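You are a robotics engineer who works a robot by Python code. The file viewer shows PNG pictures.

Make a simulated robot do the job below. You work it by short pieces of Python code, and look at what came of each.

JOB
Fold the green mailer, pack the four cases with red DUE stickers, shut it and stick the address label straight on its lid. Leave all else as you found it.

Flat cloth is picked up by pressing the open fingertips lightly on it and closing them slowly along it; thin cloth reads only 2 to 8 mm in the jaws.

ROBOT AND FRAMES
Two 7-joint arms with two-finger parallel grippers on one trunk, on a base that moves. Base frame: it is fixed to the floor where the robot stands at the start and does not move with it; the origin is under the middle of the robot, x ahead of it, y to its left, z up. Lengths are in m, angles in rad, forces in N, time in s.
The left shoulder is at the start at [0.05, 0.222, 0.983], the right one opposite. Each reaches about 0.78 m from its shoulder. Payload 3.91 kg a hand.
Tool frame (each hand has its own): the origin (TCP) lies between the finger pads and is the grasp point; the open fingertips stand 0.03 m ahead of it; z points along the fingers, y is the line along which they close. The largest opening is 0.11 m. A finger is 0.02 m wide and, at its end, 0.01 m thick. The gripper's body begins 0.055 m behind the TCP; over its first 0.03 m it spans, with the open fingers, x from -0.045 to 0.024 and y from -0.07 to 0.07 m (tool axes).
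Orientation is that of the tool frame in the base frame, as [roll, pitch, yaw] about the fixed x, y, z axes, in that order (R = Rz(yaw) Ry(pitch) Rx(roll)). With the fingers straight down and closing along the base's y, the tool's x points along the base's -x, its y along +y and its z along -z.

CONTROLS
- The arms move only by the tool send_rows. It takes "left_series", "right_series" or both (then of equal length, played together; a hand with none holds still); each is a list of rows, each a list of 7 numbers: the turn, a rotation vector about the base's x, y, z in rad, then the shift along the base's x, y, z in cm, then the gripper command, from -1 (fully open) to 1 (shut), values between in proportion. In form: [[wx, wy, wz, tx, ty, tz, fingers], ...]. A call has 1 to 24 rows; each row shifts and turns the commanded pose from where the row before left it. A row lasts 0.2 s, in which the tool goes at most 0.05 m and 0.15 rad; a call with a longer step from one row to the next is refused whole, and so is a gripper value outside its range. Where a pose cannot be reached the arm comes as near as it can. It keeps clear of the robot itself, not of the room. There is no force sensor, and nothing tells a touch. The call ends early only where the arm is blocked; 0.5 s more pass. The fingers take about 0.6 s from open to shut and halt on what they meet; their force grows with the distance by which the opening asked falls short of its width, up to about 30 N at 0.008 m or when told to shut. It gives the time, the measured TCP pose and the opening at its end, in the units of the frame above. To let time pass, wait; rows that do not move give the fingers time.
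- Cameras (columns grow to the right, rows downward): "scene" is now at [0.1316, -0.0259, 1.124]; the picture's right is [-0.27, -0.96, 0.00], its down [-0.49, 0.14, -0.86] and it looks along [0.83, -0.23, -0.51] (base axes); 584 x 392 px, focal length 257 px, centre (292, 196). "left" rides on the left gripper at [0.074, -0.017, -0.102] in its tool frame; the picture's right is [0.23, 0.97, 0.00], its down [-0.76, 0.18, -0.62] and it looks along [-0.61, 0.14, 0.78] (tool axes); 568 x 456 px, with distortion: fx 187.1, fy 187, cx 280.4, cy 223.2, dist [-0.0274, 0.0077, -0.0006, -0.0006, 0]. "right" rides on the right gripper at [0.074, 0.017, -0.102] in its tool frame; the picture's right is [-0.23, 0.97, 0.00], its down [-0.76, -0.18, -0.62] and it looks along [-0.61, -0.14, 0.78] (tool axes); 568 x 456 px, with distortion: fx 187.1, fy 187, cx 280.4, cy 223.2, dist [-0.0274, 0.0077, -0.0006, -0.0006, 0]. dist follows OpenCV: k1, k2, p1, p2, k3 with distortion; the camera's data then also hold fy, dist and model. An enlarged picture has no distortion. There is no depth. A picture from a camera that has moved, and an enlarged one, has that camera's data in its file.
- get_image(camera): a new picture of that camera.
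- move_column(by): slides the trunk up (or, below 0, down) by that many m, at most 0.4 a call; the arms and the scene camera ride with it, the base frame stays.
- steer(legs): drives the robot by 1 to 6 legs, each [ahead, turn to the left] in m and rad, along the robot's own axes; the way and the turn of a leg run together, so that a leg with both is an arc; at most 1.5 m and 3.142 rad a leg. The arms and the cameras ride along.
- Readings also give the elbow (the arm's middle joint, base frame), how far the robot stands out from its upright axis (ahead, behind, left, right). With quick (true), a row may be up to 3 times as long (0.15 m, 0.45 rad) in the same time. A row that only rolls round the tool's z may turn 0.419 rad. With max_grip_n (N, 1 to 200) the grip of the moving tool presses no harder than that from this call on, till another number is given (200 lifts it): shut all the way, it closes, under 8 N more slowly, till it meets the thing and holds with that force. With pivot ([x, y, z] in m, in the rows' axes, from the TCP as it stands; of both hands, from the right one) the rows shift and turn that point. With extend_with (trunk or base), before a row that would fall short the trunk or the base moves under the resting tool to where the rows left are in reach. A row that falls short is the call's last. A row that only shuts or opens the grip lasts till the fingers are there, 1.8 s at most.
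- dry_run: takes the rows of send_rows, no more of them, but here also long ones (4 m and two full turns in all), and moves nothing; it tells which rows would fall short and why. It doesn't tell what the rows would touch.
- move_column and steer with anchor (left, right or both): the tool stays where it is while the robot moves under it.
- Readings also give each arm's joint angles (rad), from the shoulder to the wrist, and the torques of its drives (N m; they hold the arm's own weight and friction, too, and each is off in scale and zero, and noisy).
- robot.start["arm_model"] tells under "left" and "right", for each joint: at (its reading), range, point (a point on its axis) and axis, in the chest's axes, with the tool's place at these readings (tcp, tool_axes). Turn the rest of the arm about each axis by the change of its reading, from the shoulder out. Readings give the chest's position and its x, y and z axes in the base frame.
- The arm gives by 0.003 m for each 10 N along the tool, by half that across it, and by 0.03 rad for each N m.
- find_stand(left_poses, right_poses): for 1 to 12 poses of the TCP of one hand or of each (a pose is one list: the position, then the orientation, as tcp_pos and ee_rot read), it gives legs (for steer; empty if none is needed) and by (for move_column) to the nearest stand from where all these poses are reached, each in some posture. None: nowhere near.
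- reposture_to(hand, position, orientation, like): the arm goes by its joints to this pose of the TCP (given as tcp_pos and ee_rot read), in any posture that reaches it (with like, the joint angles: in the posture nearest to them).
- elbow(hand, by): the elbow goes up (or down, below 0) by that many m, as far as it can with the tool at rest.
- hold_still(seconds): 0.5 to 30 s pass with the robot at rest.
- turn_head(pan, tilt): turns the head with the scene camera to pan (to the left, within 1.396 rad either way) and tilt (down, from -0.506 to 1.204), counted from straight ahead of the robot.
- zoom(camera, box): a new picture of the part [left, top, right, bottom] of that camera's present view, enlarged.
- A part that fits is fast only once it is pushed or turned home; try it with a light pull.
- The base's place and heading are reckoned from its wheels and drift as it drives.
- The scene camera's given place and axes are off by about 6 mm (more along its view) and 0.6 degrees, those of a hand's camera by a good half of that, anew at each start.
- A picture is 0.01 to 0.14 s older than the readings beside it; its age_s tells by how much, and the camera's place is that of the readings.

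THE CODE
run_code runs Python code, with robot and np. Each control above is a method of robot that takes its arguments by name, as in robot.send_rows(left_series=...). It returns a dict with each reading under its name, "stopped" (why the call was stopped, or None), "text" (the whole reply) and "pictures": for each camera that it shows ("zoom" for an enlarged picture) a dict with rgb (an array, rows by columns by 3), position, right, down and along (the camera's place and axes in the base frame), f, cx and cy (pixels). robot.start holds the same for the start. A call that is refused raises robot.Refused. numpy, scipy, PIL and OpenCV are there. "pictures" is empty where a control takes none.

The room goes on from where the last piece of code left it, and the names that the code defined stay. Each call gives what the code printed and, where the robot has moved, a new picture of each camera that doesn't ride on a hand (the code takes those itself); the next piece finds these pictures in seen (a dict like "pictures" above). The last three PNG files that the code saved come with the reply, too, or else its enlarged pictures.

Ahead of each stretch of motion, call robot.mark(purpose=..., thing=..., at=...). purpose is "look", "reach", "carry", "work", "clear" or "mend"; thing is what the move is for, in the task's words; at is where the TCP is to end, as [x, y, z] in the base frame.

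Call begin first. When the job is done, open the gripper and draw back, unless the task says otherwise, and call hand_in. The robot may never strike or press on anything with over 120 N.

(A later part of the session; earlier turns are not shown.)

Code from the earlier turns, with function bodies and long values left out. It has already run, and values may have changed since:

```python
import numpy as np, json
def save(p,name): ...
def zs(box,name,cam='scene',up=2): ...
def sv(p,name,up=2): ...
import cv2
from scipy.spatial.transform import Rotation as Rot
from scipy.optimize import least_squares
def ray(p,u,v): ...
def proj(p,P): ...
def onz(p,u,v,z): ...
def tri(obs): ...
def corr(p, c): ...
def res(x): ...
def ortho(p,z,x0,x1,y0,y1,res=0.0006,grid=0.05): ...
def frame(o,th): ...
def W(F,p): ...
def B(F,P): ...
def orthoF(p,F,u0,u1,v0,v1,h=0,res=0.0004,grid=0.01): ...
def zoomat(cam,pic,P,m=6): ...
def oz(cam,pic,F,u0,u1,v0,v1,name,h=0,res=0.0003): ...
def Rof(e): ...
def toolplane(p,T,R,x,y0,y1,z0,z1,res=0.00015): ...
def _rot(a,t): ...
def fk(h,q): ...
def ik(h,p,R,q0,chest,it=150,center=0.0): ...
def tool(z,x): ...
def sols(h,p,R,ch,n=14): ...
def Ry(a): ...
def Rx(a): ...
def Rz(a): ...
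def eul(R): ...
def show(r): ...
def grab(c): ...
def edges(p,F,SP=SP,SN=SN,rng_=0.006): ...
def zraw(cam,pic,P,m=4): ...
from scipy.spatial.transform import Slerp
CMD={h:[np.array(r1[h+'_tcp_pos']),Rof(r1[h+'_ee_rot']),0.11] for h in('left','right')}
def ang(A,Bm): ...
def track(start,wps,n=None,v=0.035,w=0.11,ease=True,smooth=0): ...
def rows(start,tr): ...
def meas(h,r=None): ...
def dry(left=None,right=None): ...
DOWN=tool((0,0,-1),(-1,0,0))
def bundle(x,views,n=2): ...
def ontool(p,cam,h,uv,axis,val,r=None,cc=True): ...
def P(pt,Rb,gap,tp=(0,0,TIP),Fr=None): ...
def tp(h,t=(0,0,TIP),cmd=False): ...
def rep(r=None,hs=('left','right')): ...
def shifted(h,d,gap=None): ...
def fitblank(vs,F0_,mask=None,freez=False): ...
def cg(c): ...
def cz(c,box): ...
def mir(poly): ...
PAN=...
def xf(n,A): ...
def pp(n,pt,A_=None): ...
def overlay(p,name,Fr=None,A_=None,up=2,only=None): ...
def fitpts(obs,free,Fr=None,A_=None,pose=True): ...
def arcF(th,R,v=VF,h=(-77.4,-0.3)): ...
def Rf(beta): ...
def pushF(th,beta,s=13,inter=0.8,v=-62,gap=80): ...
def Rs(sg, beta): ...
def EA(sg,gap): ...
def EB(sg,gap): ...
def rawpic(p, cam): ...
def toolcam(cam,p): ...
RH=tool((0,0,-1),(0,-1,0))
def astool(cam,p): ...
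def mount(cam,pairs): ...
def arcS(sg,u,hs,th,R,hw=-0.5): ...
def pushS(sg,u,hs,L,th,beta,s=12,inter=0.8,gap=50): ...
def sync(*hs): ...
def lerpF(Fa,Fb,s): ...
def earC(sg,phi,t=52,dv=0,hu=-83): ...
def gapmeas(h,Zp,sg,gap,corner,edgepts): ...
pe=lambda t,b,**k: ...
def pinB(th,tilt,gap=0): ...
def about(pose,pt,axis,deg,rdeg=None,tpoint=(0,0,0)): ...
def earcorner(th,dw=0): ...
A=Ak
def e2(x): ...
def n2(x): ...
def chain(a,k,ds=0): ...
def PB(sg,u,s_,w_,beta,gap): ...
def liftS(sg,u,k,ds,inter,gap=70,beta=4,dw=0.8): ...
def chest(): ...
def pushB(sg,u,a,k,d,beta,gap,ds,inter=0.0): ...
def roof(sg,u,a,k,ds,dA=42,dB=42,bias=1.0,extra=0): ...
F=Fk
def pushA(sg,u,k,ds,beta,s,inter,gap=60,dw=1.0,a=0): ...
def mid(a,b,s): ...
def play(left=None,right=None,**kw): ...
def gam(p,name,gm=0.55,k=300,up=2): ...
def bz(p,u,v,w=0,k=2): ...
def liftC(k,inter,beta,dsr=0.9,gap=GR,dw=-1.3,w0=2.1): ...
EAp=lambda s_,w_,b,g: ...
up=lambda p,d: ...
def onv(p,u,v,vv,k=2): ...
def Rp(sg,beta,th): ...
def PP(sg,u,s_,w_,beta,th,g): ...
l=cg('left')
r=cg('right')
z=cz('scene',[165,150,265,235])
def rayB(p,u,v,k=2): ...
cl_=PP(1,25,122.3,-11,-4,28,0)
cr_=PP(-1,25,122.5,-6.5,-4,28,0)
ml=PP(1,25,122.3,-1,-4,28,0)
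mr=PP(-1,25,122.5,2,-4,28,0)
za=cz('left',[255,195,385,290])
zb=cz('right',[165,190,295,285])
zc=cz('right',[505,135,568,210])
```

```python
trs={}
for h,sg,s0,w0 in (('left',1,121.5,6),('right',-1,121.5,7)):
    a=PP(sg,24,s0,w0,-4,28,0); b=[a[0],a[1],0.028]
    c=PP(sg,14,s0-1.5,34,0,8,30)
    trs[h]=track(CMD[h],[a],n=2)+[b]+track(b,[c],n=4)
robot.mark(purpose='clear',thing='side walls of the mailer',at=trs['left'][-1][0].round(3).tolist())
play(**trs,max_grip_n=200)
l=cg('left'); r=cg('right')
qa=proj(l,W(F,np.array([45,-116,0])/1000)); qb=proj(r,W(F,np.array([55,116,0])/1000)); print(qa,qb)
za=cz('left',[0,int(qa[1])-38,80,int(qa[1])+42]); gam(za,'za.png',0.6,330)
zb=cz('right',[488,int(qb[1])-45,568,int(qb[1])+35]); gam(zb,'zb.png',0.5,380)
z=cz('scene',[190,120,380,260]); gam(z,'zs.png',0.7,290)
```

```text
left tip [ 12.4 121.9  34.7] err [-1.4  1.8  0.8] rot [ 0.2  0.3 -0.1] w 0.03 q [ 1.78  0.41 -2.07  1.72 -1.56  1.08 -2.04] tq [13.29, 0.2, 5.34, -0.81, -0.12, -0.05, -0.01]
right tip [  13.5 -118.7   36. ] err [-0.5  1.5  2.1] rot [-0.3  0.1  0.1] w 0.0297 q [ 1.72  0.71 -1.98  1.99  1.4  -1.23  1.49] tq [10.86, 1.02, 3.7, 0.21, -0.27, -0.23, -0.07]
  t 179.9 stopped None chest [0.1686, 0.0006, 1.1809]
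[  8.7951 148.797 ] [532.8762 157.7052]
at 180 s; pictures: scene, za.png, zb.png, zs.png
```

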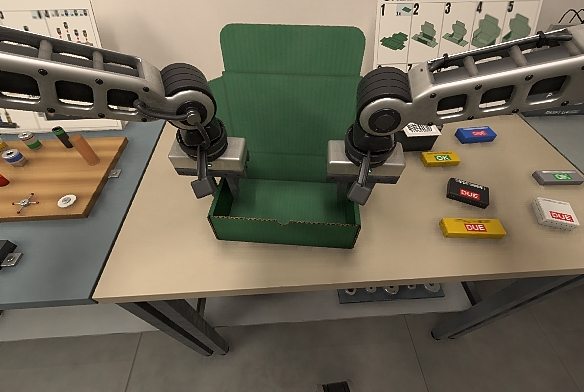

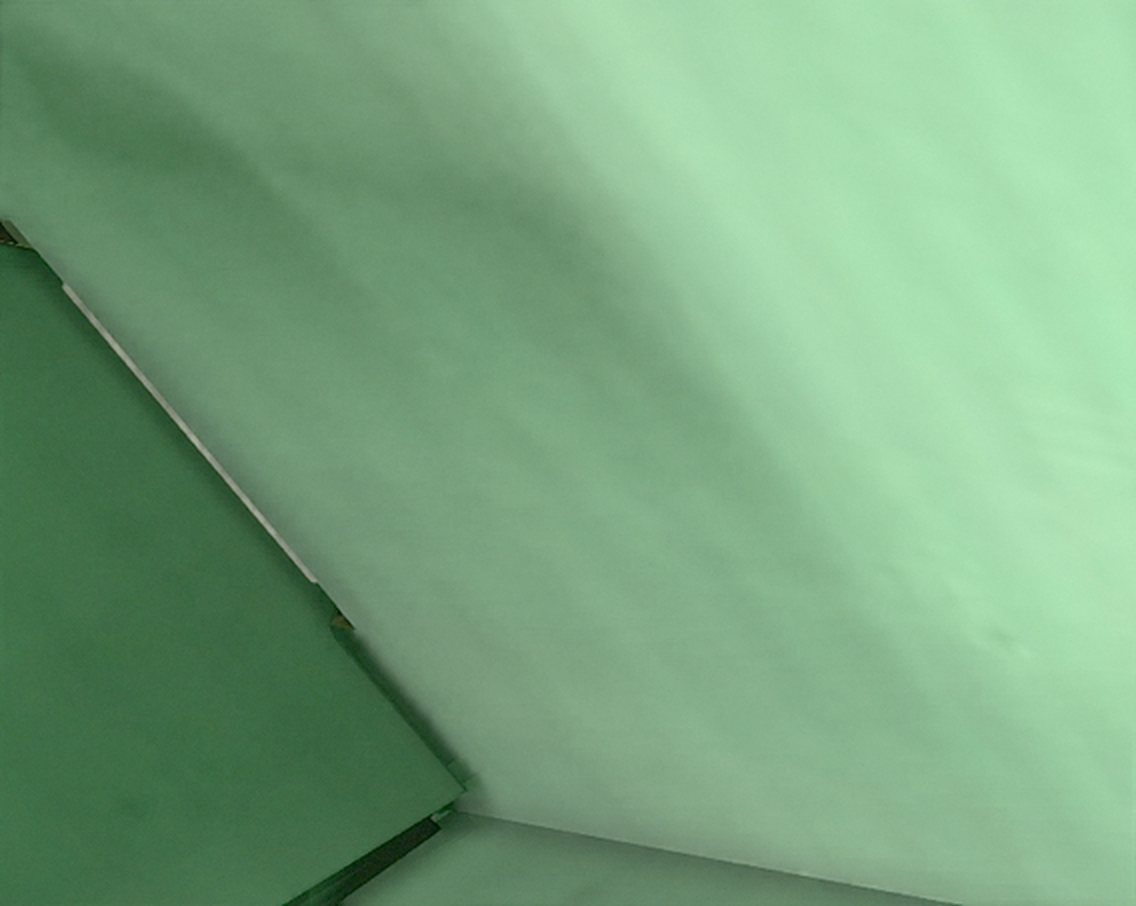

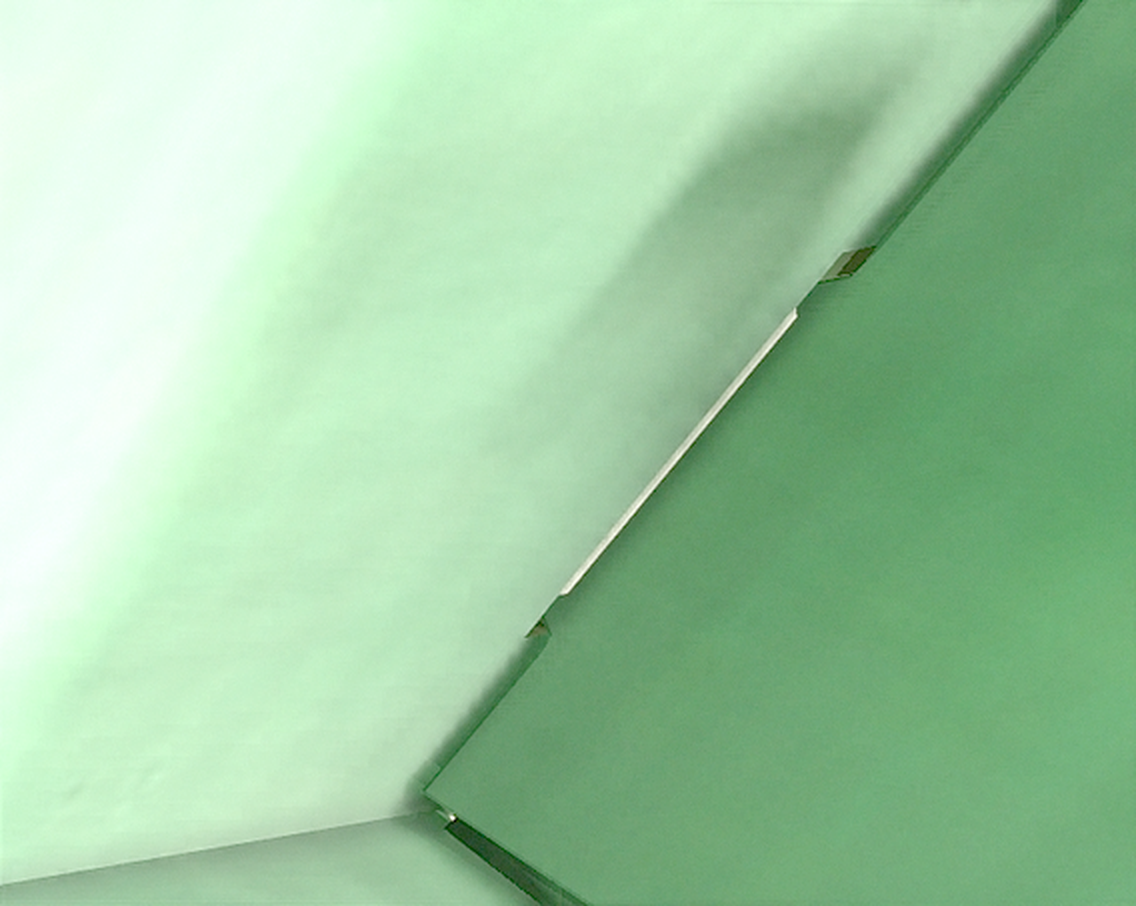

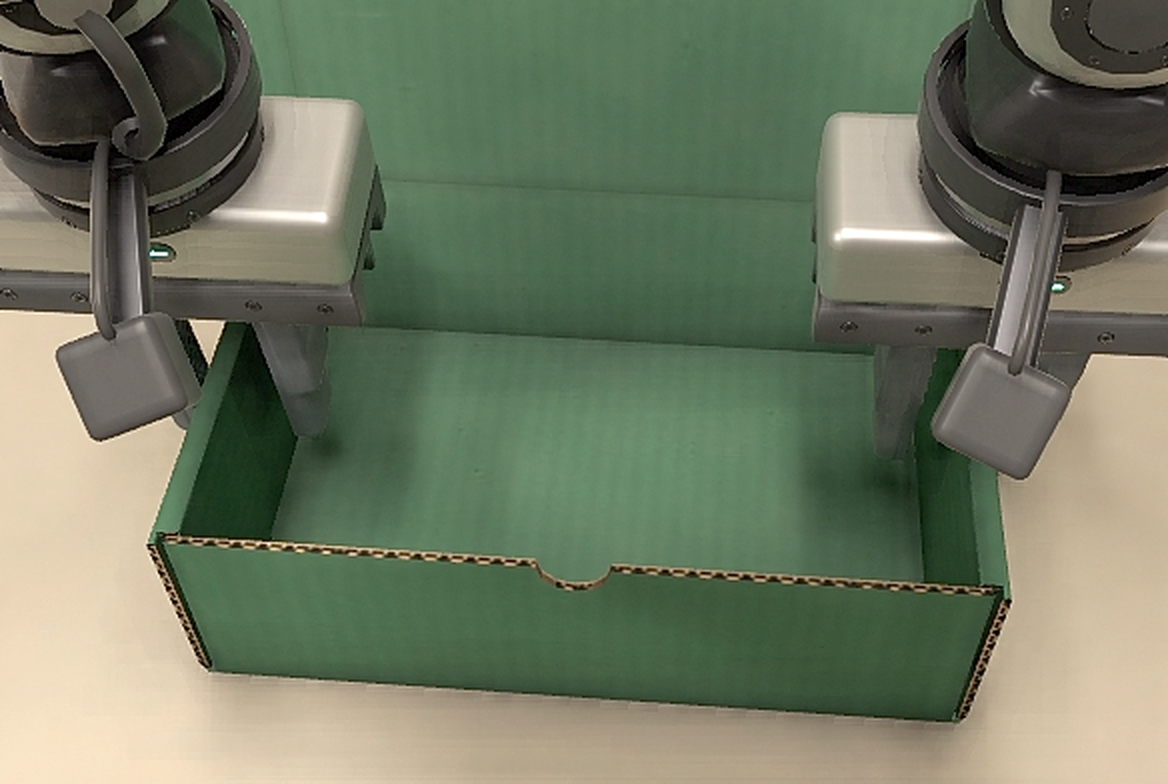

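```python
A.update(front=90.5,back=85.5,soL=90,soR=90,stL=82,stR=82,siL=98,siR=98,feL=90,feR=90,beL=90,beR=90)
s=cg('scene')
obs=[(z,'soL',(-80.5,196.1,-1.3),(153,545)),(z,'soR',(-80.5,-196.1,-1.3),(1007,600)),(z,'soL',(-80.5,122.6,-1.3),(207,667)),(z,'soR',(-80.5,-122.6,-1.3),(961,717)),
(za,'floor',(57.8,-114.2,0),(354,630)),(zb,'floor',(57.8,114.2,0),(526,637)),(zb,'floor',(25.8,114.2,0),(849,248))]
Fk,Ak=fitpts(obs,[])
F.update(Fk); print(F)
Zc=cz('scene',[425,115,584,245]); sv(Zc,'zs.png',2)
Zr=cz('right',[0,150,150,340]); sv(Zr,'zr.png',2)
overlay(s,'s.png')
```

```text
pose [ 4.8 -1.5 -0.9] {} res [ -3.   7.  -3.   7.  -0.  12.  -3.  14.  13.  -7.  -2.  -9. -12.   1.]
{'o': array([ 0.5997, -0.0403,  0.8661]), 'R': array([[ 0.9791,  0.2032,  0.    ],
       [-0.2032,  0.9791, -0.    ],
       [-0.    ,  0.    ,  1.    ]]), 'th': np.float64(-0.2045958922701564)}
at 180 s; pictures: zs.png, zr.png, s.png
```

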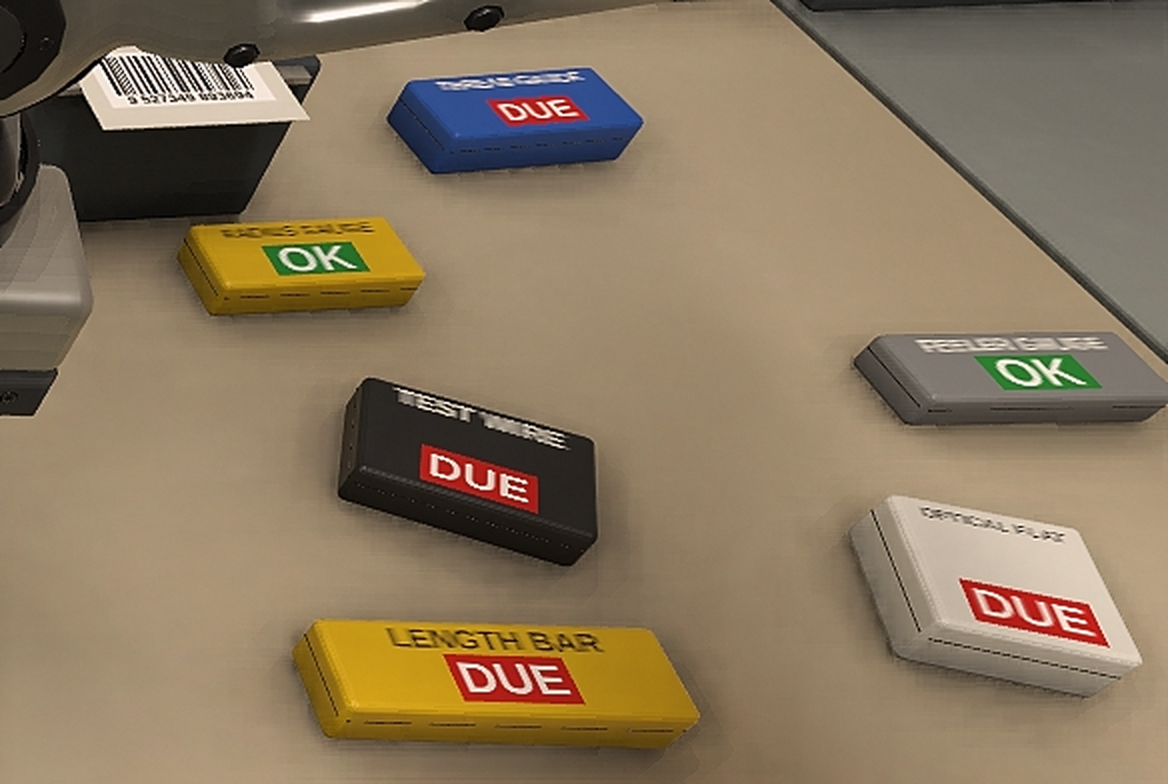

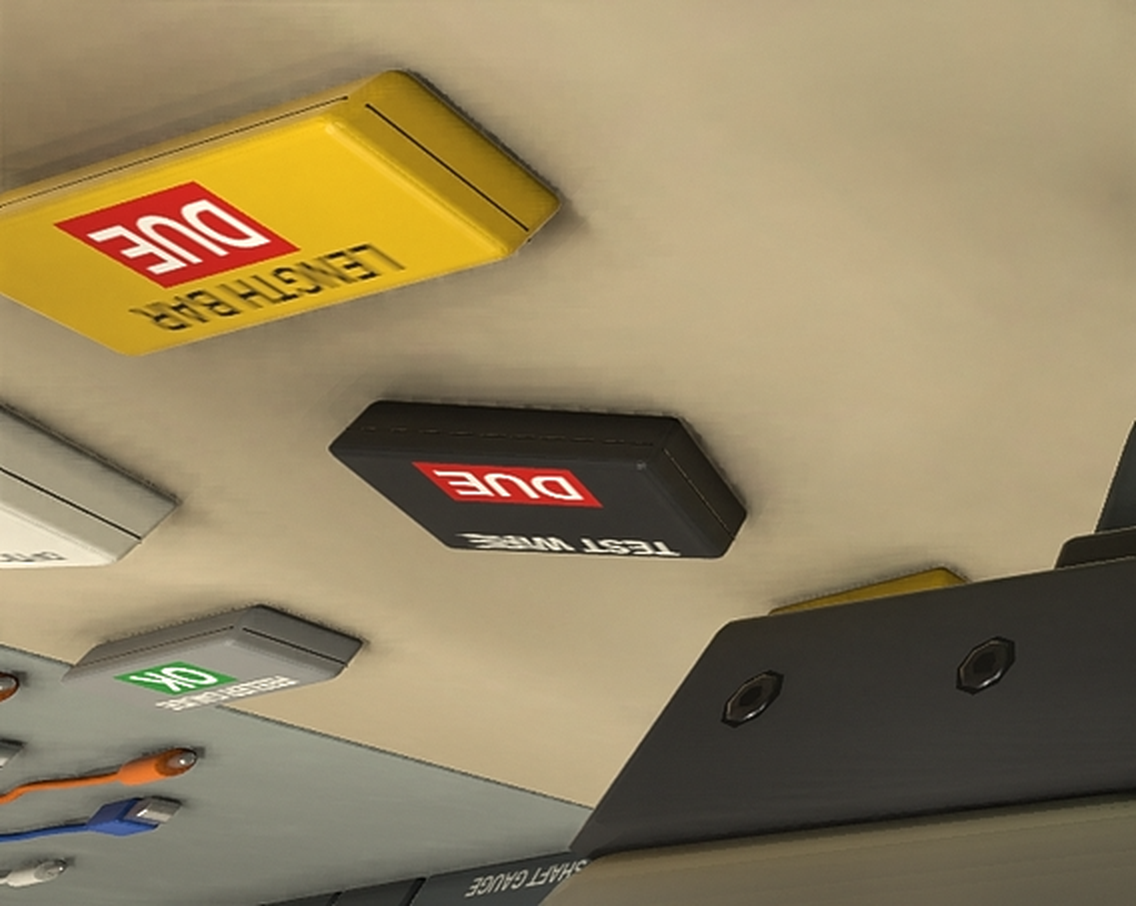

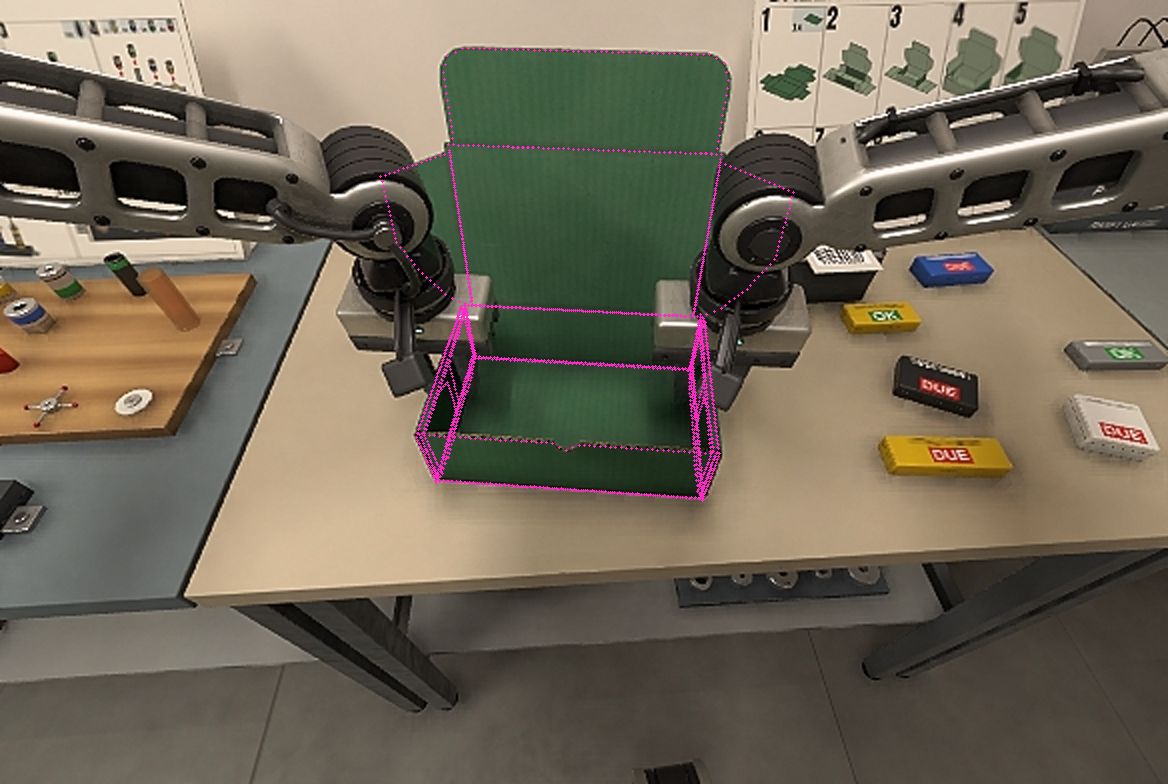

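```python
ZT=F['o'][2]-0.0026
cor={'tBL':(1,1,1),'tBR':(1,-1,1),'tFR':(-1,-1,1),'tFL':(-1,1,1),'bBL':(1,1,0),'bFL':(-1,1,0),'bFR':(-1,-1,0),'bBR':(1,-1,0)}
def cpt(x,n):
    a,b,c=cor[n]; R=Rz(x[2]); return np.array([x[0],x[1],ZT])+R@np.array([a*x[3]/2,b*x[4]/2,c*x[5]])
def fitcase(obs,x0=None):
    p,n,q=obs[0]; c=onz(p,q[0]/2,q[1]/2,ZT)
    f=lambda x: np.concatenate([proj(p,cpt(x,n))*2-q for p,n,q in obs])
    s_=least_squares(f,x0 if x0 is not None else [c[0],c[1],-10,0.04,0.07,0.02],x_scale=[.01,.01,10,.01,.01,.01]); return s_.x,np.abs(s_.fun).max()
names=['tBL','tBR','tFR','tFL','bBL','bFL','bFR']
pts={'blue':[(409,80),(592,66),(645,121),(452,136),(386,119),(430,174),(617,160)],
'black':[(365,376),(597,438),(598,540),(360,468),(344,410),(336,496),(573,567)],
'yellow':[(313,619),(652,629),(702,715),(343,708),(292,660),(326,738),(668,748)],
'white':[(889,494),(1074,529),(1144,663),(925,625),(849,537),(892,655),(1094,697)],
'yOK':[(191,224),(386,216),(427,274),(222,283),(177,257),(209,316),(408,306)],
'gOK':[(882,334),(1118,331),(1175,395),(925,397),(853,362),(906,424),(1145,422)]}
CASE={}
for k_,v in pts.items():
    x,e=fitcase([(Zc,n,q) for n,q in zip(names,v)]); CASE[k_]=x
    print(k_,x[:2].round(4),'yaw',x[2].round(1),'dims',(x[3:]*1000).round(1),'res',round(e,1),'box',(B(F,np.r_[x[:2],ZT])*1000).round(0),'rel yaw',round(x[2]-np.degrees(F['th']),1))
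x,e=fitcase([(Zr,n,q) for n,q in [('tBL',(512,257)),('tBR',(130,358)),('tFL',(330,120)),('bBL',(563,203)),('bFL',(398,66))]],CASE['yellow']); print('yellow r',x.round(4),e)
x,e=fitcase([(Zr,n,q) for n,q in [('tBL',(722,559)),('tBR',(447,548)),('tFL',(645,463)),('tFR',(327,450)),('bBL',(748,515)),('bFL',(678,416)),('bFR',(377,399))]],CASE['black']); print('black r',x.round(4),e)
```

```text
blue [ 0.7714 -0.5469] yaw -1.2 dims [37.5 83.8 20. ] res 2.5 box [ 271. -461.   -3.] rel yaw 10.5
black [ 0.592  -0.4196] yaw -31.6 dims [47.1 74.2 16.3] res 2.6 box [  69. -373.   -3.] rel yaw -19.9
yellow [ 0.5082 -0.3768] yaw -8.9 dims [ 31.  105.1  17.6] res 5.9 box [ -21. -348.   -3.] rel yaw 2.9
white [ 0.5197 -0.5563] yaw -23.9 dims [53.1 55.8 18.2] res 9.4 box [  27. -521.   -3.] rel yaw -12.2
yOK [ 0.6985 -0.4133] yaw -3.8 dims [33.7 79.1 16.3] res 3.0 box [ 172. -345.   -3.] rel yaw 8.0
gOK [ 0.6086 -0.6439] yaw -7.1 dims [30.6 88.1 13.6] res 6.2 box [ 131. -589.   -3.] rel yaw 4.7
yellow r [ 0.5076 -0.3754 -9.2923  0.0326  0.1055  0.0166] 3.171021539386345
black r [  0.5908  -0.4159 -32.304    0.0478   0.0725   0.0161] 2.567104692598093
at 180 s; pictures: none, as the robot has not moved
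```

```python
from matplotlib.path import Path as _MP
```

```text
Traceback (most recent call last):
  File "code115", line 1, in <module>
    from matplotlib.path import Path as _MP
ModuleNotFoundError: No module named 'matplotlib'
at 180 s; pictures: none, as the robot has not moved
```

```python
PG={}
for n in PAN:
    poly=np.array(PAN[n][3],np.float32); lo=poly.min(0); hi=poly.max(0)
    g=np.array([(x,y) for x in np.arange(lo[0],hi[0],5.) for y in np.arange(lo[1],hi[1],5.) if cv2.pointPolygonTest(poly,(float(x),float(y)),False)>=0])
    cl_=np.vstack([poly,poly[:1]]); e=np.vstack([np.linspace(a,b,max(2,int(np.linalg.norm(b-a)/2.5))) for a,b in zip(cl_,cl_[1:])])
    g=np.vstack([g,e]); PG[n]=np.c_[g,np.full(len(g),-1.3)]
def hboxes(h,gap):
    sy=-1 if h=='left' else 1; g=gap/2; I=np.eye(3)
    Rc=np.array([[-0.23*sy,0.97,0],[-0.76,-0.18*sy,-0.62],[-0.61,-0.14*sy,0.78]]).T
    out={'f+':((0,g+5,12),(10,5,14),I),'f-':((0,-g-5,12),(10,5,14),I),'F+':((0,g+7.5,-28.5),(10,7.5,26.5),I),'F-':((0,-g-7.5,-28.5),(10,7.5,26.5),I),
     'palm':((-10.5,0,-85),(34.5,70,30),I),'wrist':((0,0,-175),(44,44,60),I),'cam':(np.array([74,17*sy,-102])-Rc[:,2]*16,(17,17,17),Rc)}
    return out
def sdb(Q,c,hs,R):
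    q=np.abs((Q-np.array(c))@R)-np.array(hs); return np.linalg.norm(np.maximum(q,0),axis=1)+np.minimum(q.max(1),0)
EXTRA={}
def clr(h,pose,A_=None,skip=(),parts=None,top=1):
    T=B(F,pose[0])*1000; R=F['R'].T@pose[1]; res=[]
    sets={n:pp(n,PG[n],A_) for n in PG if n not in skip and n[:2] not in('fe','be')}
    sets.update({k:B(F,v)*1000 for k,v in EXTRA.items() if k not in skip})
    hb=hboxes(h,pose[2]*1000)
    for n,pts in sets.items():
        Q=(pts-T)@R
        for k,b in hb.items():
            if parts and k not in parts: continue
            res.append((round(float(sdb(Q,*b).min())-1.3,1),k,n))
    for k,(c,hs,Rb) in hb.items():
        if 'table' not in skip and (not parts or k in parts): res.append((round(float((T+R@np.array(c))[2]-np.abs((R@Rb)[2])@np.array(hs)+2.6),1),k,'table'))
    return sorted(res)[:top]
def boxpts(x,step=0.006):
    R=Rz(x[2]); g=np.stack(np.meshgrid(*[np.linspace(-d/2,d/2,max(2,int(d/step))) for d in x[3:6]]),-1).reshape(-1,3)
    return np.array([x[0],x[1],ZT+x[5]/2])+g@R.T
for k_ in('yOK','gOK'): EXTRA[k_]=boxpts(CASE[k_])
EXTRA['disp']=boxpts([0.785,-0.365,0,0.14,0.14,0.085],0.01)
def flapP(h,A_,gap,back=0,app=42,x0=235,dp=44):
    sg=1 if h=='left' else -1; n='duL' if sg>0 else 'duR'; R,t=xf(n,A_)
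    d=np.array([np.cos(np.radians(app)),sg*np.sin(np.radians(app)),0]); cam=np.array([-np.sin(np.radians(app)),sg*np.cos(np.radians(app)),0])*(-1 if sg>0 else 1)
    z_=-R@d; x_=R@cam; Rb=np.stack([x_,np.cross(z_,x_),z_],1)
    return P(R@(np.array([x0,sg*(111.4+dp),-1.3])+back*d)+t,Rb,gap)
def tuckP(A_,gap,back=0,vt=-30,d0=28):
    R,t=xf('tuck',A_); z_=-R[:,0]; x_=-R[:,1]; Rb=np.stack([x_,np.cross(z_,x_),z_],1)
    return P(R@np.array([304+d0+back,vt,-1.3])+t,Rb,gap)
park=flapP('left',A,36,back=70)
wl=[P((12,121,98),Ry(-4)@DOWN,30),P((30,205,160),Rs(1,20)@Rz(0)@np.array(Rz(-45)),34),park]
TL=track(CMD['left'],wl,smooth=1)
print(len(TL),[clr('left',p)[0] for p in TL])
A5=dict(A,tuck=52)
seqF=[dict(A5,duL=f,duR=f) for f in (0,24,48,72,96)]+[dict(A5,duL=96,duR=96,lid=l_) for l_ in (12,29,45)]
for h in('left','right'): print(h,[clr(h,flapP(h,a,3),a,skip=('duL','duR'))[0] for a in seqF])
dry(left=wl+[flapP('left',a,3) for a in seqF])
dry(right=[P((12,-121,100),DOWN,30),P((0,-121,300),Rz(45)@DOWN,30),tuckP(A,30,60)]+[tuckP(dict(A,tuck=t_),0) for t_ in (0,25,50,75,100,55)]+[flapP('right',A5,36,70)]+[flapP('right',a,3) for a in seqF])
print(RH.round(2),(F['R'].T@tuckP(A,0)[1]).round(2),(F['R'].T@park[1]).round(2),(F['R'].T@wl[1][1]).round(2))
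```

```text
20 [(7.8, 'f-', 'siL'), (7.4, 'f-', 'siL'), (23.0, 'f-', 'stL'), (35.2, 'f-', 'stL'), (30.5, 'palm', 'lid'), (23.5, 'palm', 'duL'), (19.8, 'palm', 'duL'), (26.9, 'palm', 'duL'), (38.8, 'palm', 'duL'), (44.5, 'f-', 'duL'), (41.5, 'f-', 'duL'), (36.4, 'f-', 'duL'), (30.6, 'f-', 'duL'), (24.0, 'f-', 'duL'), (16.6, 'f-', 'duL'), (12.3, 'f-', 'duL'), (15.0, 'f-', 'duL'), (19.6, 'f-', 'duL'), (25.7, 'f-', 'duL'), (30.6, 'f+', 'duL')]
left [(35.3, 'f+', 'lid'), (35.3, 'f+', 'lid'), (35.4, 'f+', 'lid'), (35.4, 'f+', 'lid'), (34.1, 'f+', 'lid'), (34.1, 'f+', 'lid'), (34.1, 'f+', 'lid'), (5.7, 'palm', 'front')]
right [(35.3, 'f+', 'lid'), (35.3, 'f+', 'lid'), (35.4, 'f+', 'lid'), (25.9, 'palm', 'tuck'), (15.3, 'palm', 'tuck'), (15.3, 'palm', 'tuck'), (15.3, 'palm', 'tuck'), (15.3, 'palm', 'tuck')]
left hand would fall short: row 11 (row 11: joint 3, 5 at its end (1 is at the shoulder); short by 0.022 m and 0.192 rad; another posture of the arm reaches the last pose; with extend_with the robot looks for a place from which the rows are in reach)
right hand would fall short: row 18 (row 18: joint 3, 6, 7 at its end (1 is at the shoulder); short by 0.008 m and 0.07 rad; another posture of the arm reaches the last pose; with extend_with the robot looks for a place from which the rows are in reach)
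[[ 0. -1.  0.]
 [-1. -0.  0.]
 [ 0. -0. -1.]] [[-0.   -0.99 -0.17]
 [-1.   -0.   -0.  ]
 [ 0.    0.17 -0.99]] [[ 0.11 -0.99 -0.12]
 [-0.74 -0.   -0.67]
 [ 0.66  0.17 -0.73]] [[-0.71 -0.71 -0.  ]
 [-0.66  0.66 -0.34]
 [ 0.24 -0.24 -0.94]]
at 180 s; pictures: scene
```

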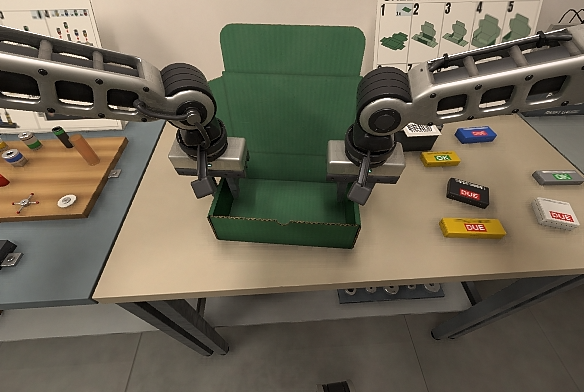

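```python
thF=np.degrees(F['th'])
def caseP(x,w,gap,kind='long',lean=12,d=(0,0)):
    c=B(F,np.r_[x[:2],ZT])*1000; Rb=Rz(x[2]-thF)@(Ry(-lean)@DOWN if kind=='long' else RH)
    return P((c[0]+d[0],c[1]+d[1],w),Rb,gap)
park=flapP('left',A,36,back=70,app=37)
wl=[P((12,121,98),Ry(-4)@DOWN,30),P((25,222,160),Rs(1,20)@Rz(-45),34),park]
Rm=Rot.from_matrix([wl[0][1],park[1]]); wl[1][1]=Slerp([0,1],Rm)(0.5).as_matrix()
TL=track(CMD['left'],wl,smooth=1,w=0.125)
pre=caseP(CASE['blue'],48,110)
wr=[P((12,-121,100),Ry(-9)@DOWN,32),P((25,-250,108),Ry(-12)@DOWN,60),P((130,-430,92),Rz(6)@Ry(-12)@DOWN,100),pre]
TR=track(CMD['right'],wr,smooth=2,v=0.042)
print(len(TL),min(clr('left',p)[0] for p in TL[3:]),len(TR),[clr('right',p)[0] for p in TR])
dry(left=TL,right=TR+[caseP(CASE['blue'],3.5,110)])
```

```text
17 (14.7, 'f-', 'duL') 15 [(8.5, 'f+', 'siR'), (3.7, 'f+', 'stR'), (20.9, 'f+', 'stR'), (43.5, 'f+', 'soR'), (49.2, 'palm', 'duR'), (43.8, 'palm', 'duR'), (60.4, 'palm', 'duR'), (90.6, 'palm', 'duR'), (79.2, 'f+', 'disp'), (62.7, 'f+', 'disp'), (39.6, 'f+', 'disp'), (16.3, 'f+', 'disp'), (21.2, 'F+', 'disp'), (31.0, 'F+', 'disp'), (40.3, 'F+', 'disp')]
right hand would fall short: row 15, 16 (row 15: the arm is stretched; short by 0.017 m and 0.0 rad; no clear posture reaches the last pose from here; it does with the base 0.1 m ahead and 0.0 to the left; it does with the tool turned by [-0.367, -0.367, -0.07] rad about the base axes; with extend_with the robot looks for a place from which the rows are in reach)
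at 180 s; pictures: scene
```

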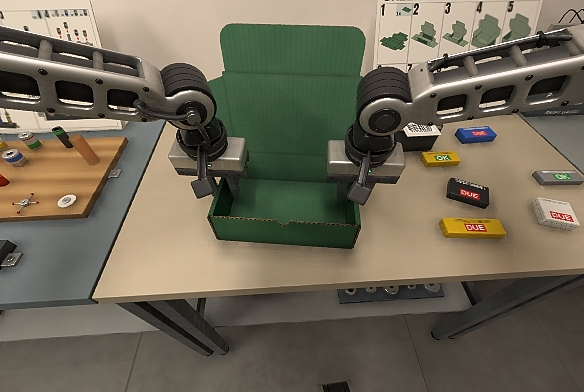

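```python
for lean in (20,23,26,30):
    print(lean,end=' '); dry(right=[wr[0],wr[1],caseP(CASE['blue'],48,110,lean=lean,d=(-15,0)),caseP(CASE['blue'],5,110,lean=lean)])
    for uc in (35,42,50,55): print('   ',uc,clr('right',P((uc,45,8),Ry(-lean)@DOWN,94),parts=('cam','palm','wrist'),top=2))
```

```text
20 every row is in reach
    35 [(1.4, 'palm', 'siL'), (1.4, 'palm', 'stL')]
    42 [(1.4, 'palm', 'stL'), (1.5, 'palm', 'siL')]
    50 [(1.4, 'palm', 'siL'), (1.4, 'palm', 'stL')]
    55 [(1.4, 'palm', 'stL'), (1.5, 'palm', 'siL')]
23 every row is in reach
    35 [(-0.6, 'palm', 'siL'), (-0.5, 'palm', 'stL')]
    42 [(-0.6, 'palm', 'siL'), (-0.4, 'palm', 'stL')]
    50 [(-0.5, 'palm', 'siL'), (-0.5, 'palm', 'stL')]
    55 [(-0.5, 'palm', 'siL'), (-0.4, 'palm', 'stL')]
26 every row is in reach
    35 [(-0.6, 'palm', 'siL'), (-0.5, 'palm', 'stL')]
    42 [(-0.6, 'palm', 'siL'), (-0.5, 'palm', 'stL')]
    50 [(-0.6, 'palm', 'siL'), (-0.5, 'palm', 'stL')]
    55 [(-0.6, 'palm', 'siL'), (-0.5, 'palm', 'stL')]
30 every row is in reach
    35 [(-0.6, 'palm', 'siL'), (-0.5, 'palm', 'stL')]
    42 [(-0.6, 'palm', 'siL'), (-0.5, 'palm', 'stL')]
    50 [(-1.4, 'cam', 'front'), (-0.6, 'palm', 'siL')]
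    55 [(-4.7, 'cam', 'front'), (-0.6, 'palm', 'siL')]
at 180 s; pictures: scene
```

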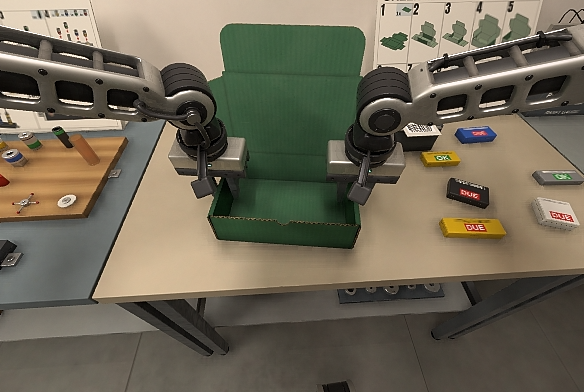

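```python
for uc in (42,48): print(uc,clr('right',P((uc,37,7),Ry(-21)@DOWN,94),parts=('cam','palm','wrist'),top=5))
pre=caseP(CASE['blue'],50,110,lean=21,d=(-17,0))
wr=[P((12,-121,108),Ry(-10)@DOWN,32),P((25,-250,112),Ry(-14)@DOWN,60),P((125,-450,92),Rz(6)@Ry(-19)@DOWN,100),pre]
TR=track(CMD['right'],wr,n=17,smooth=1)
print([clr('right',p)[0][0] for p in TR])
robot.mark(purpose='reach',thing='blue DUE case',at=pre[0].round(3).tolist())
play(left=TL,right=TR)
r=cg('right'); s=cg('scene'); sv(r,'r.png'); overlay(s,'s.png')
```

```text
42 [(7.4, 'palm', 'siL'), (7.5, 'palm', 'stL'), (11.8, 'cam', 'front'), (14.5, 'palm', 'soL'), (33.0, 'palm', 'lid')]
48 [(7.4, 'palm', 'siL'), (7.5, 'palm', 'stL'), (10.7, 'cam', 'front'), (14.5, 'palm', 'soL'), (27.1, 'palm', 'lid')]
[10.2, 9.1, 25.3, 35.9, 56.0, 54.4, 52.2, 65.9, 90.8, 92.0, 82.9, 71.0, 51.9, 32.2, 28.1, 31.8, 36.7]
 left tip [105.9 199.4 208.5] err [-2.4  1.9  0.1] rot [-0.   0.3  0. ] w 0.0349 q [ 1.72  0.19 -1.88  0.28 -0.61  1.84 -1.52] tq [15.55, -0.46, 2.16, -1.59, 0.43, 0.14, -0.07]
right tip [ 252.  -459.1   52. ] err [-2.  2.  2.] rot [-0.   0.1  0.2] w 0.1101 q [ 1.58  0.95 -1.92  0.73  1.93 -1.   -0.27] tq [12.02, 1.22, 2.36, -1.91, -0.04, 0.19, -0.06]
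  t 183.9 stopped None chest [0.1684, 0.0006, 1.1813]
at 184 s; pictures: scene, r.png, s.png
```

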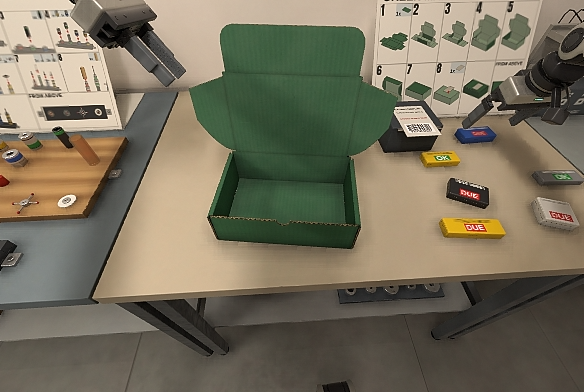

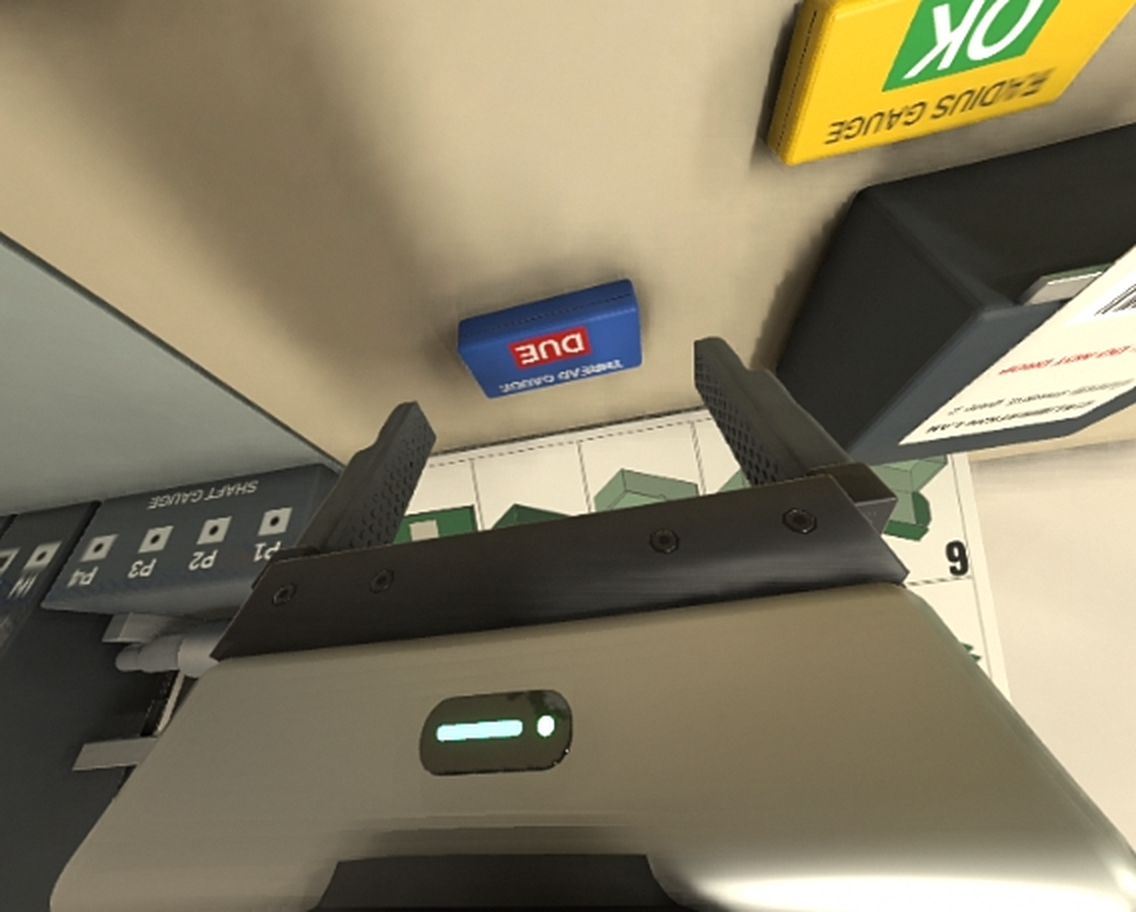

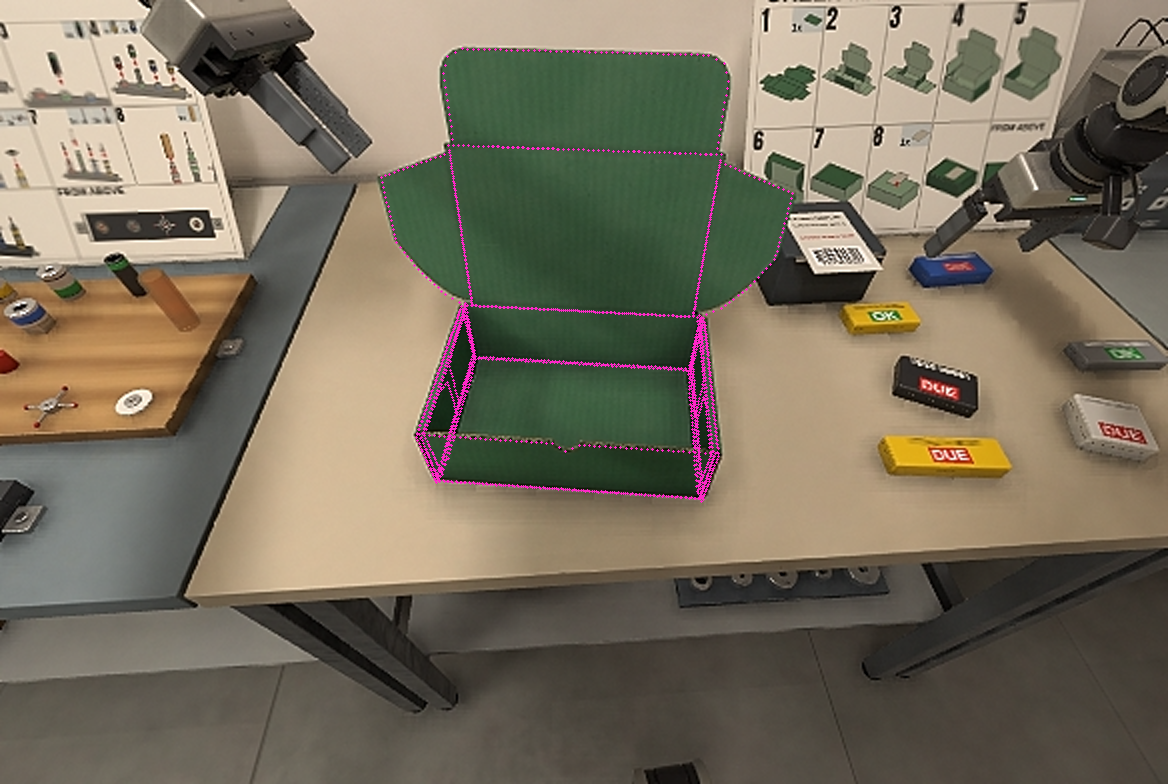

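```python
x,e=fitcase([(r,n,q) for n,q in [('bFL',(631,278)),('bFR',(459,320)),('tFL',(639,309)),('tFR',(458,348)),('tBL',(642,366)),('tBR',(488,398))]],CASE['blue']); print(x.round(4),e,CASE['blue'].round(4))
LabR1=cz('right',[410,90,568,250]); sv(LabR1,'lr.png',2)
LabS1=cz('scene',[375,92,450,157]); sv(LabS1,'ls.png',2)
Card=cz('scene',[375,55,520,118]); sv(Card,'card.png',2)
```

```text
[ 0.7687 -0.544  -1.5879  0.0376  0.083   0.0199] 1.1702112259273463 [ 0.7714 -0.5469 -1.1892  0.0375  0.0838  0.02  ]
at 184 s; pictures: lr.png, ls.png, card.png
```

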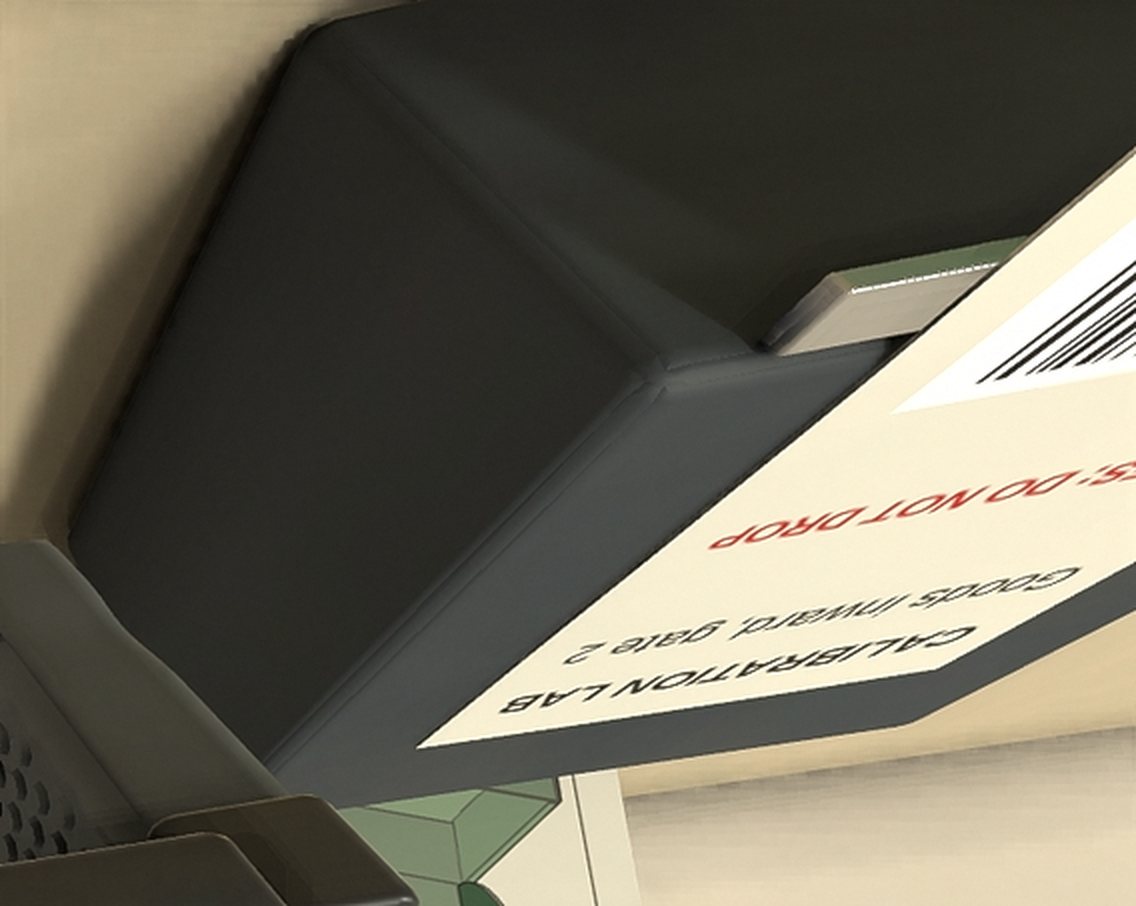

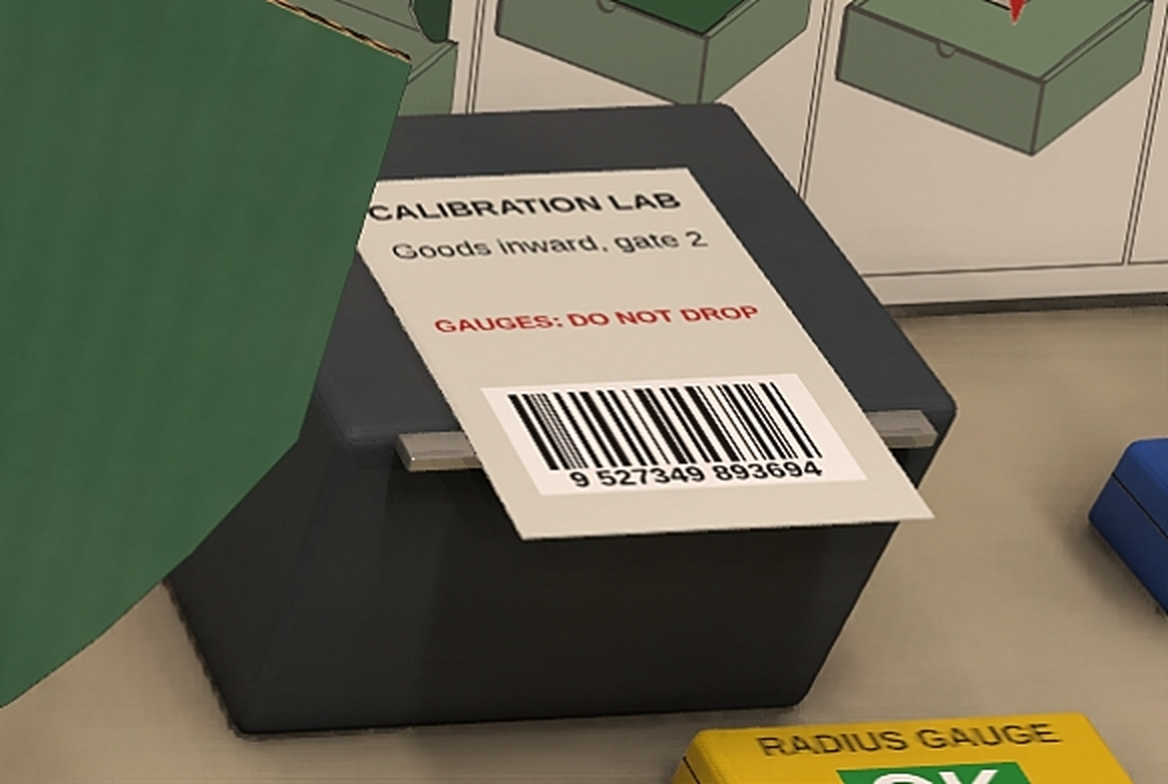

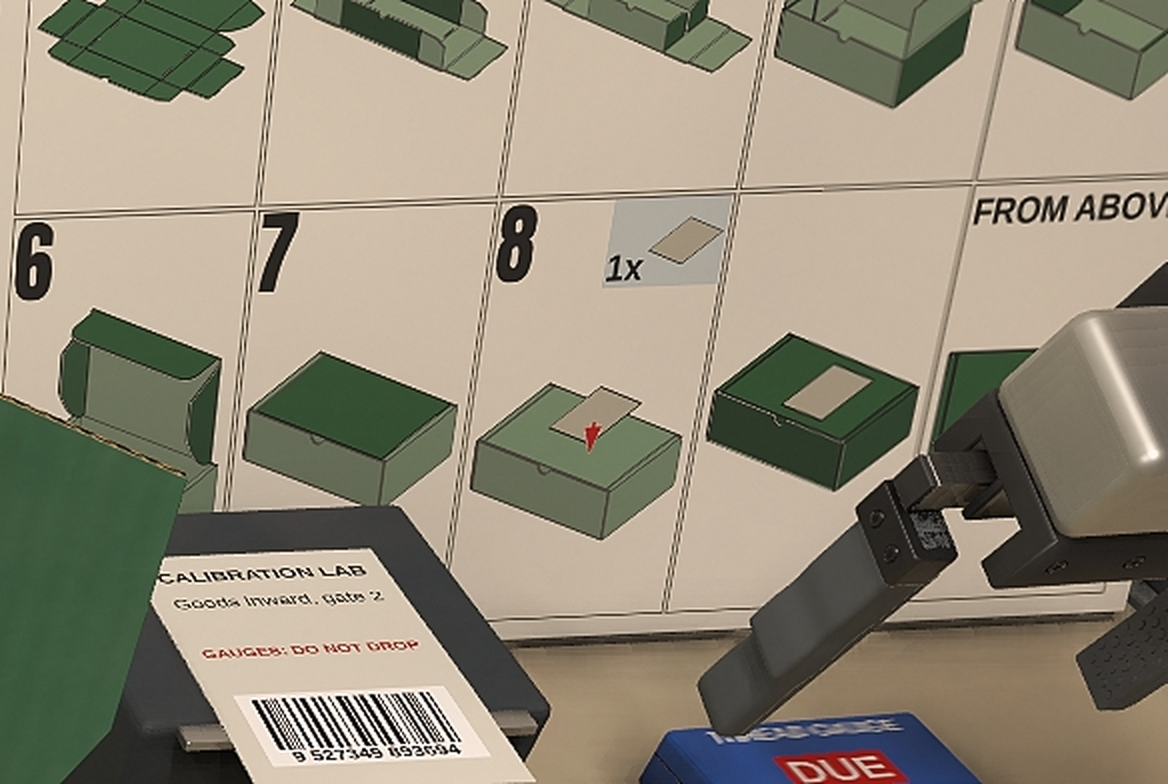

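```python
def gp(p,g): return [p[0],p[1],g/1000]
def pack(name,grasp,width,via,place,gopen,nextname,nextvia,vv=0.042):
    robot.mark(purpose='reach',thing=name+' DUE case',at=grasp[0].round(3).tolist())
    gc=gp(grasp,width-9)
    r_=play(right=track(CMD['right'],[grasp],v=0.022)+[gc,gc],quiet=True)
    wd=r_['right_grip_width']*1000; print(name,'width',wd); rep(hs=('right',))
    if abs(wd-width)>5: print('odd width'); return False
    robot.mark(purpose='carry',thing=name+' DUE case',at=place[0].round(3).tolist())
    near=up(place,14)
    tr=track(gc,[gp(p,width-9) for p in via+[near]],smooth=1,v=vv)+[gp(up(place,4),width-9),gp(place,width-9)]
    r_=play(right=tr,quiet=True); rep(hs=('right',))
    global HELD; HELD=cg('right')
    if r_['stopped'] or abs(r_['right_grip_width']*1000-wd)>2.5: print('check'); return False
    o=gp(place,gopen)
    robot.mark(purpose='clear',thing=name+' DUE case',at=nextvia[0][0].round(3).tolist())
    play(right=[o],quiet=True)
    robot.mark(purpose='reach',thing=nextname,at=nextvia[-1][0].round(3).tolist())
    play(right=track(o,nextvia,smooth=1,v=vv),quiet=True); rep(hs=('right',)); return True
R21=Ry(-21)@DOWN
grasp=caseP(CASE['blue'],5,110,lean=21,d=(1,0))
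via=[caseP(CASE['blue'],45,0,lean=21,d=(-12,0)),P((125,-445,100),Rz(6)@R21,0),P((35,-250,116),R21,0),P((42,15,116),R21,0),P((47,37,75),R21,0)]
place=P((49,37,7),R21,0)
preK=caseP(CASE['black'],50,102,lean=8,d=(-7,2))
nv=[P((47,37,70),R21,96),P((38,15,112),Ry(-17)@DOWN,96),P((30,-250,112),Rz(-12)@Ry(-11)@DOWN,100),preK]
print(min(clr('right',p)[0] for p in track(gp(grasp,85),[gp(p,85) for p in via+[place]],smooth=1)[2:]),min(clr('right',p)[0] for p in track(gp(place,96),nv,smooth=1)))
pack('blue',grasp,85,via,place,96,'black DUE case',nv)
r=cg('right'); sv(HELD,'held.png'); sv(r,'r.png')
```

```text
(3.6, 'f+', 'floor') (14.4, 'F+', 'siL')
blue width 84.2
right tip [ 270.5 -459.5    7.9] err [-1.5  1.6  2.9] rot [-0.1 -0.1  0.1] w 0.0842 q [ 1.39  0.72 -1.8   0.29  2.05 -1.01 -0.5 ] tq [12.45, 2.74, 0.97, -1.76, 0.14, -0.01, -0.08]
  t 185.7 stopped None chest [0.1686, 0.0006, 1.1813]
right tip [49.3 38.8 10.5] err [0.2 1.7 3.4] rot [ 0.2 -0.2  0.1] w 0.0842 q [ 1.62  0.18 -1.98  1.6   1.22 -1.21  1.76] tq [10.65, 0.52, 3.42, -1.31, -0.31, -0.06, -0.12]
  t 190.4 stopped None chest [0.1683, 0.0006, 1.1812]
right tip [  61.6 -370.5   54.1] err [-0.9  0.6  4.1] rot [-0.2  0.1 -0.1] w 0.1013 q [ 1.75  1.36 -1.95  1.83  1.43 -1.3   1.04] tq [7.79, -0.79, 3.99, 0.32, -0.26, -0.19, -0.04]
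  t 195.0 stopped None chest [0.1674, 0.0013, 1.1832]
at 195 s; pictures: scene, held.png, r.png
```

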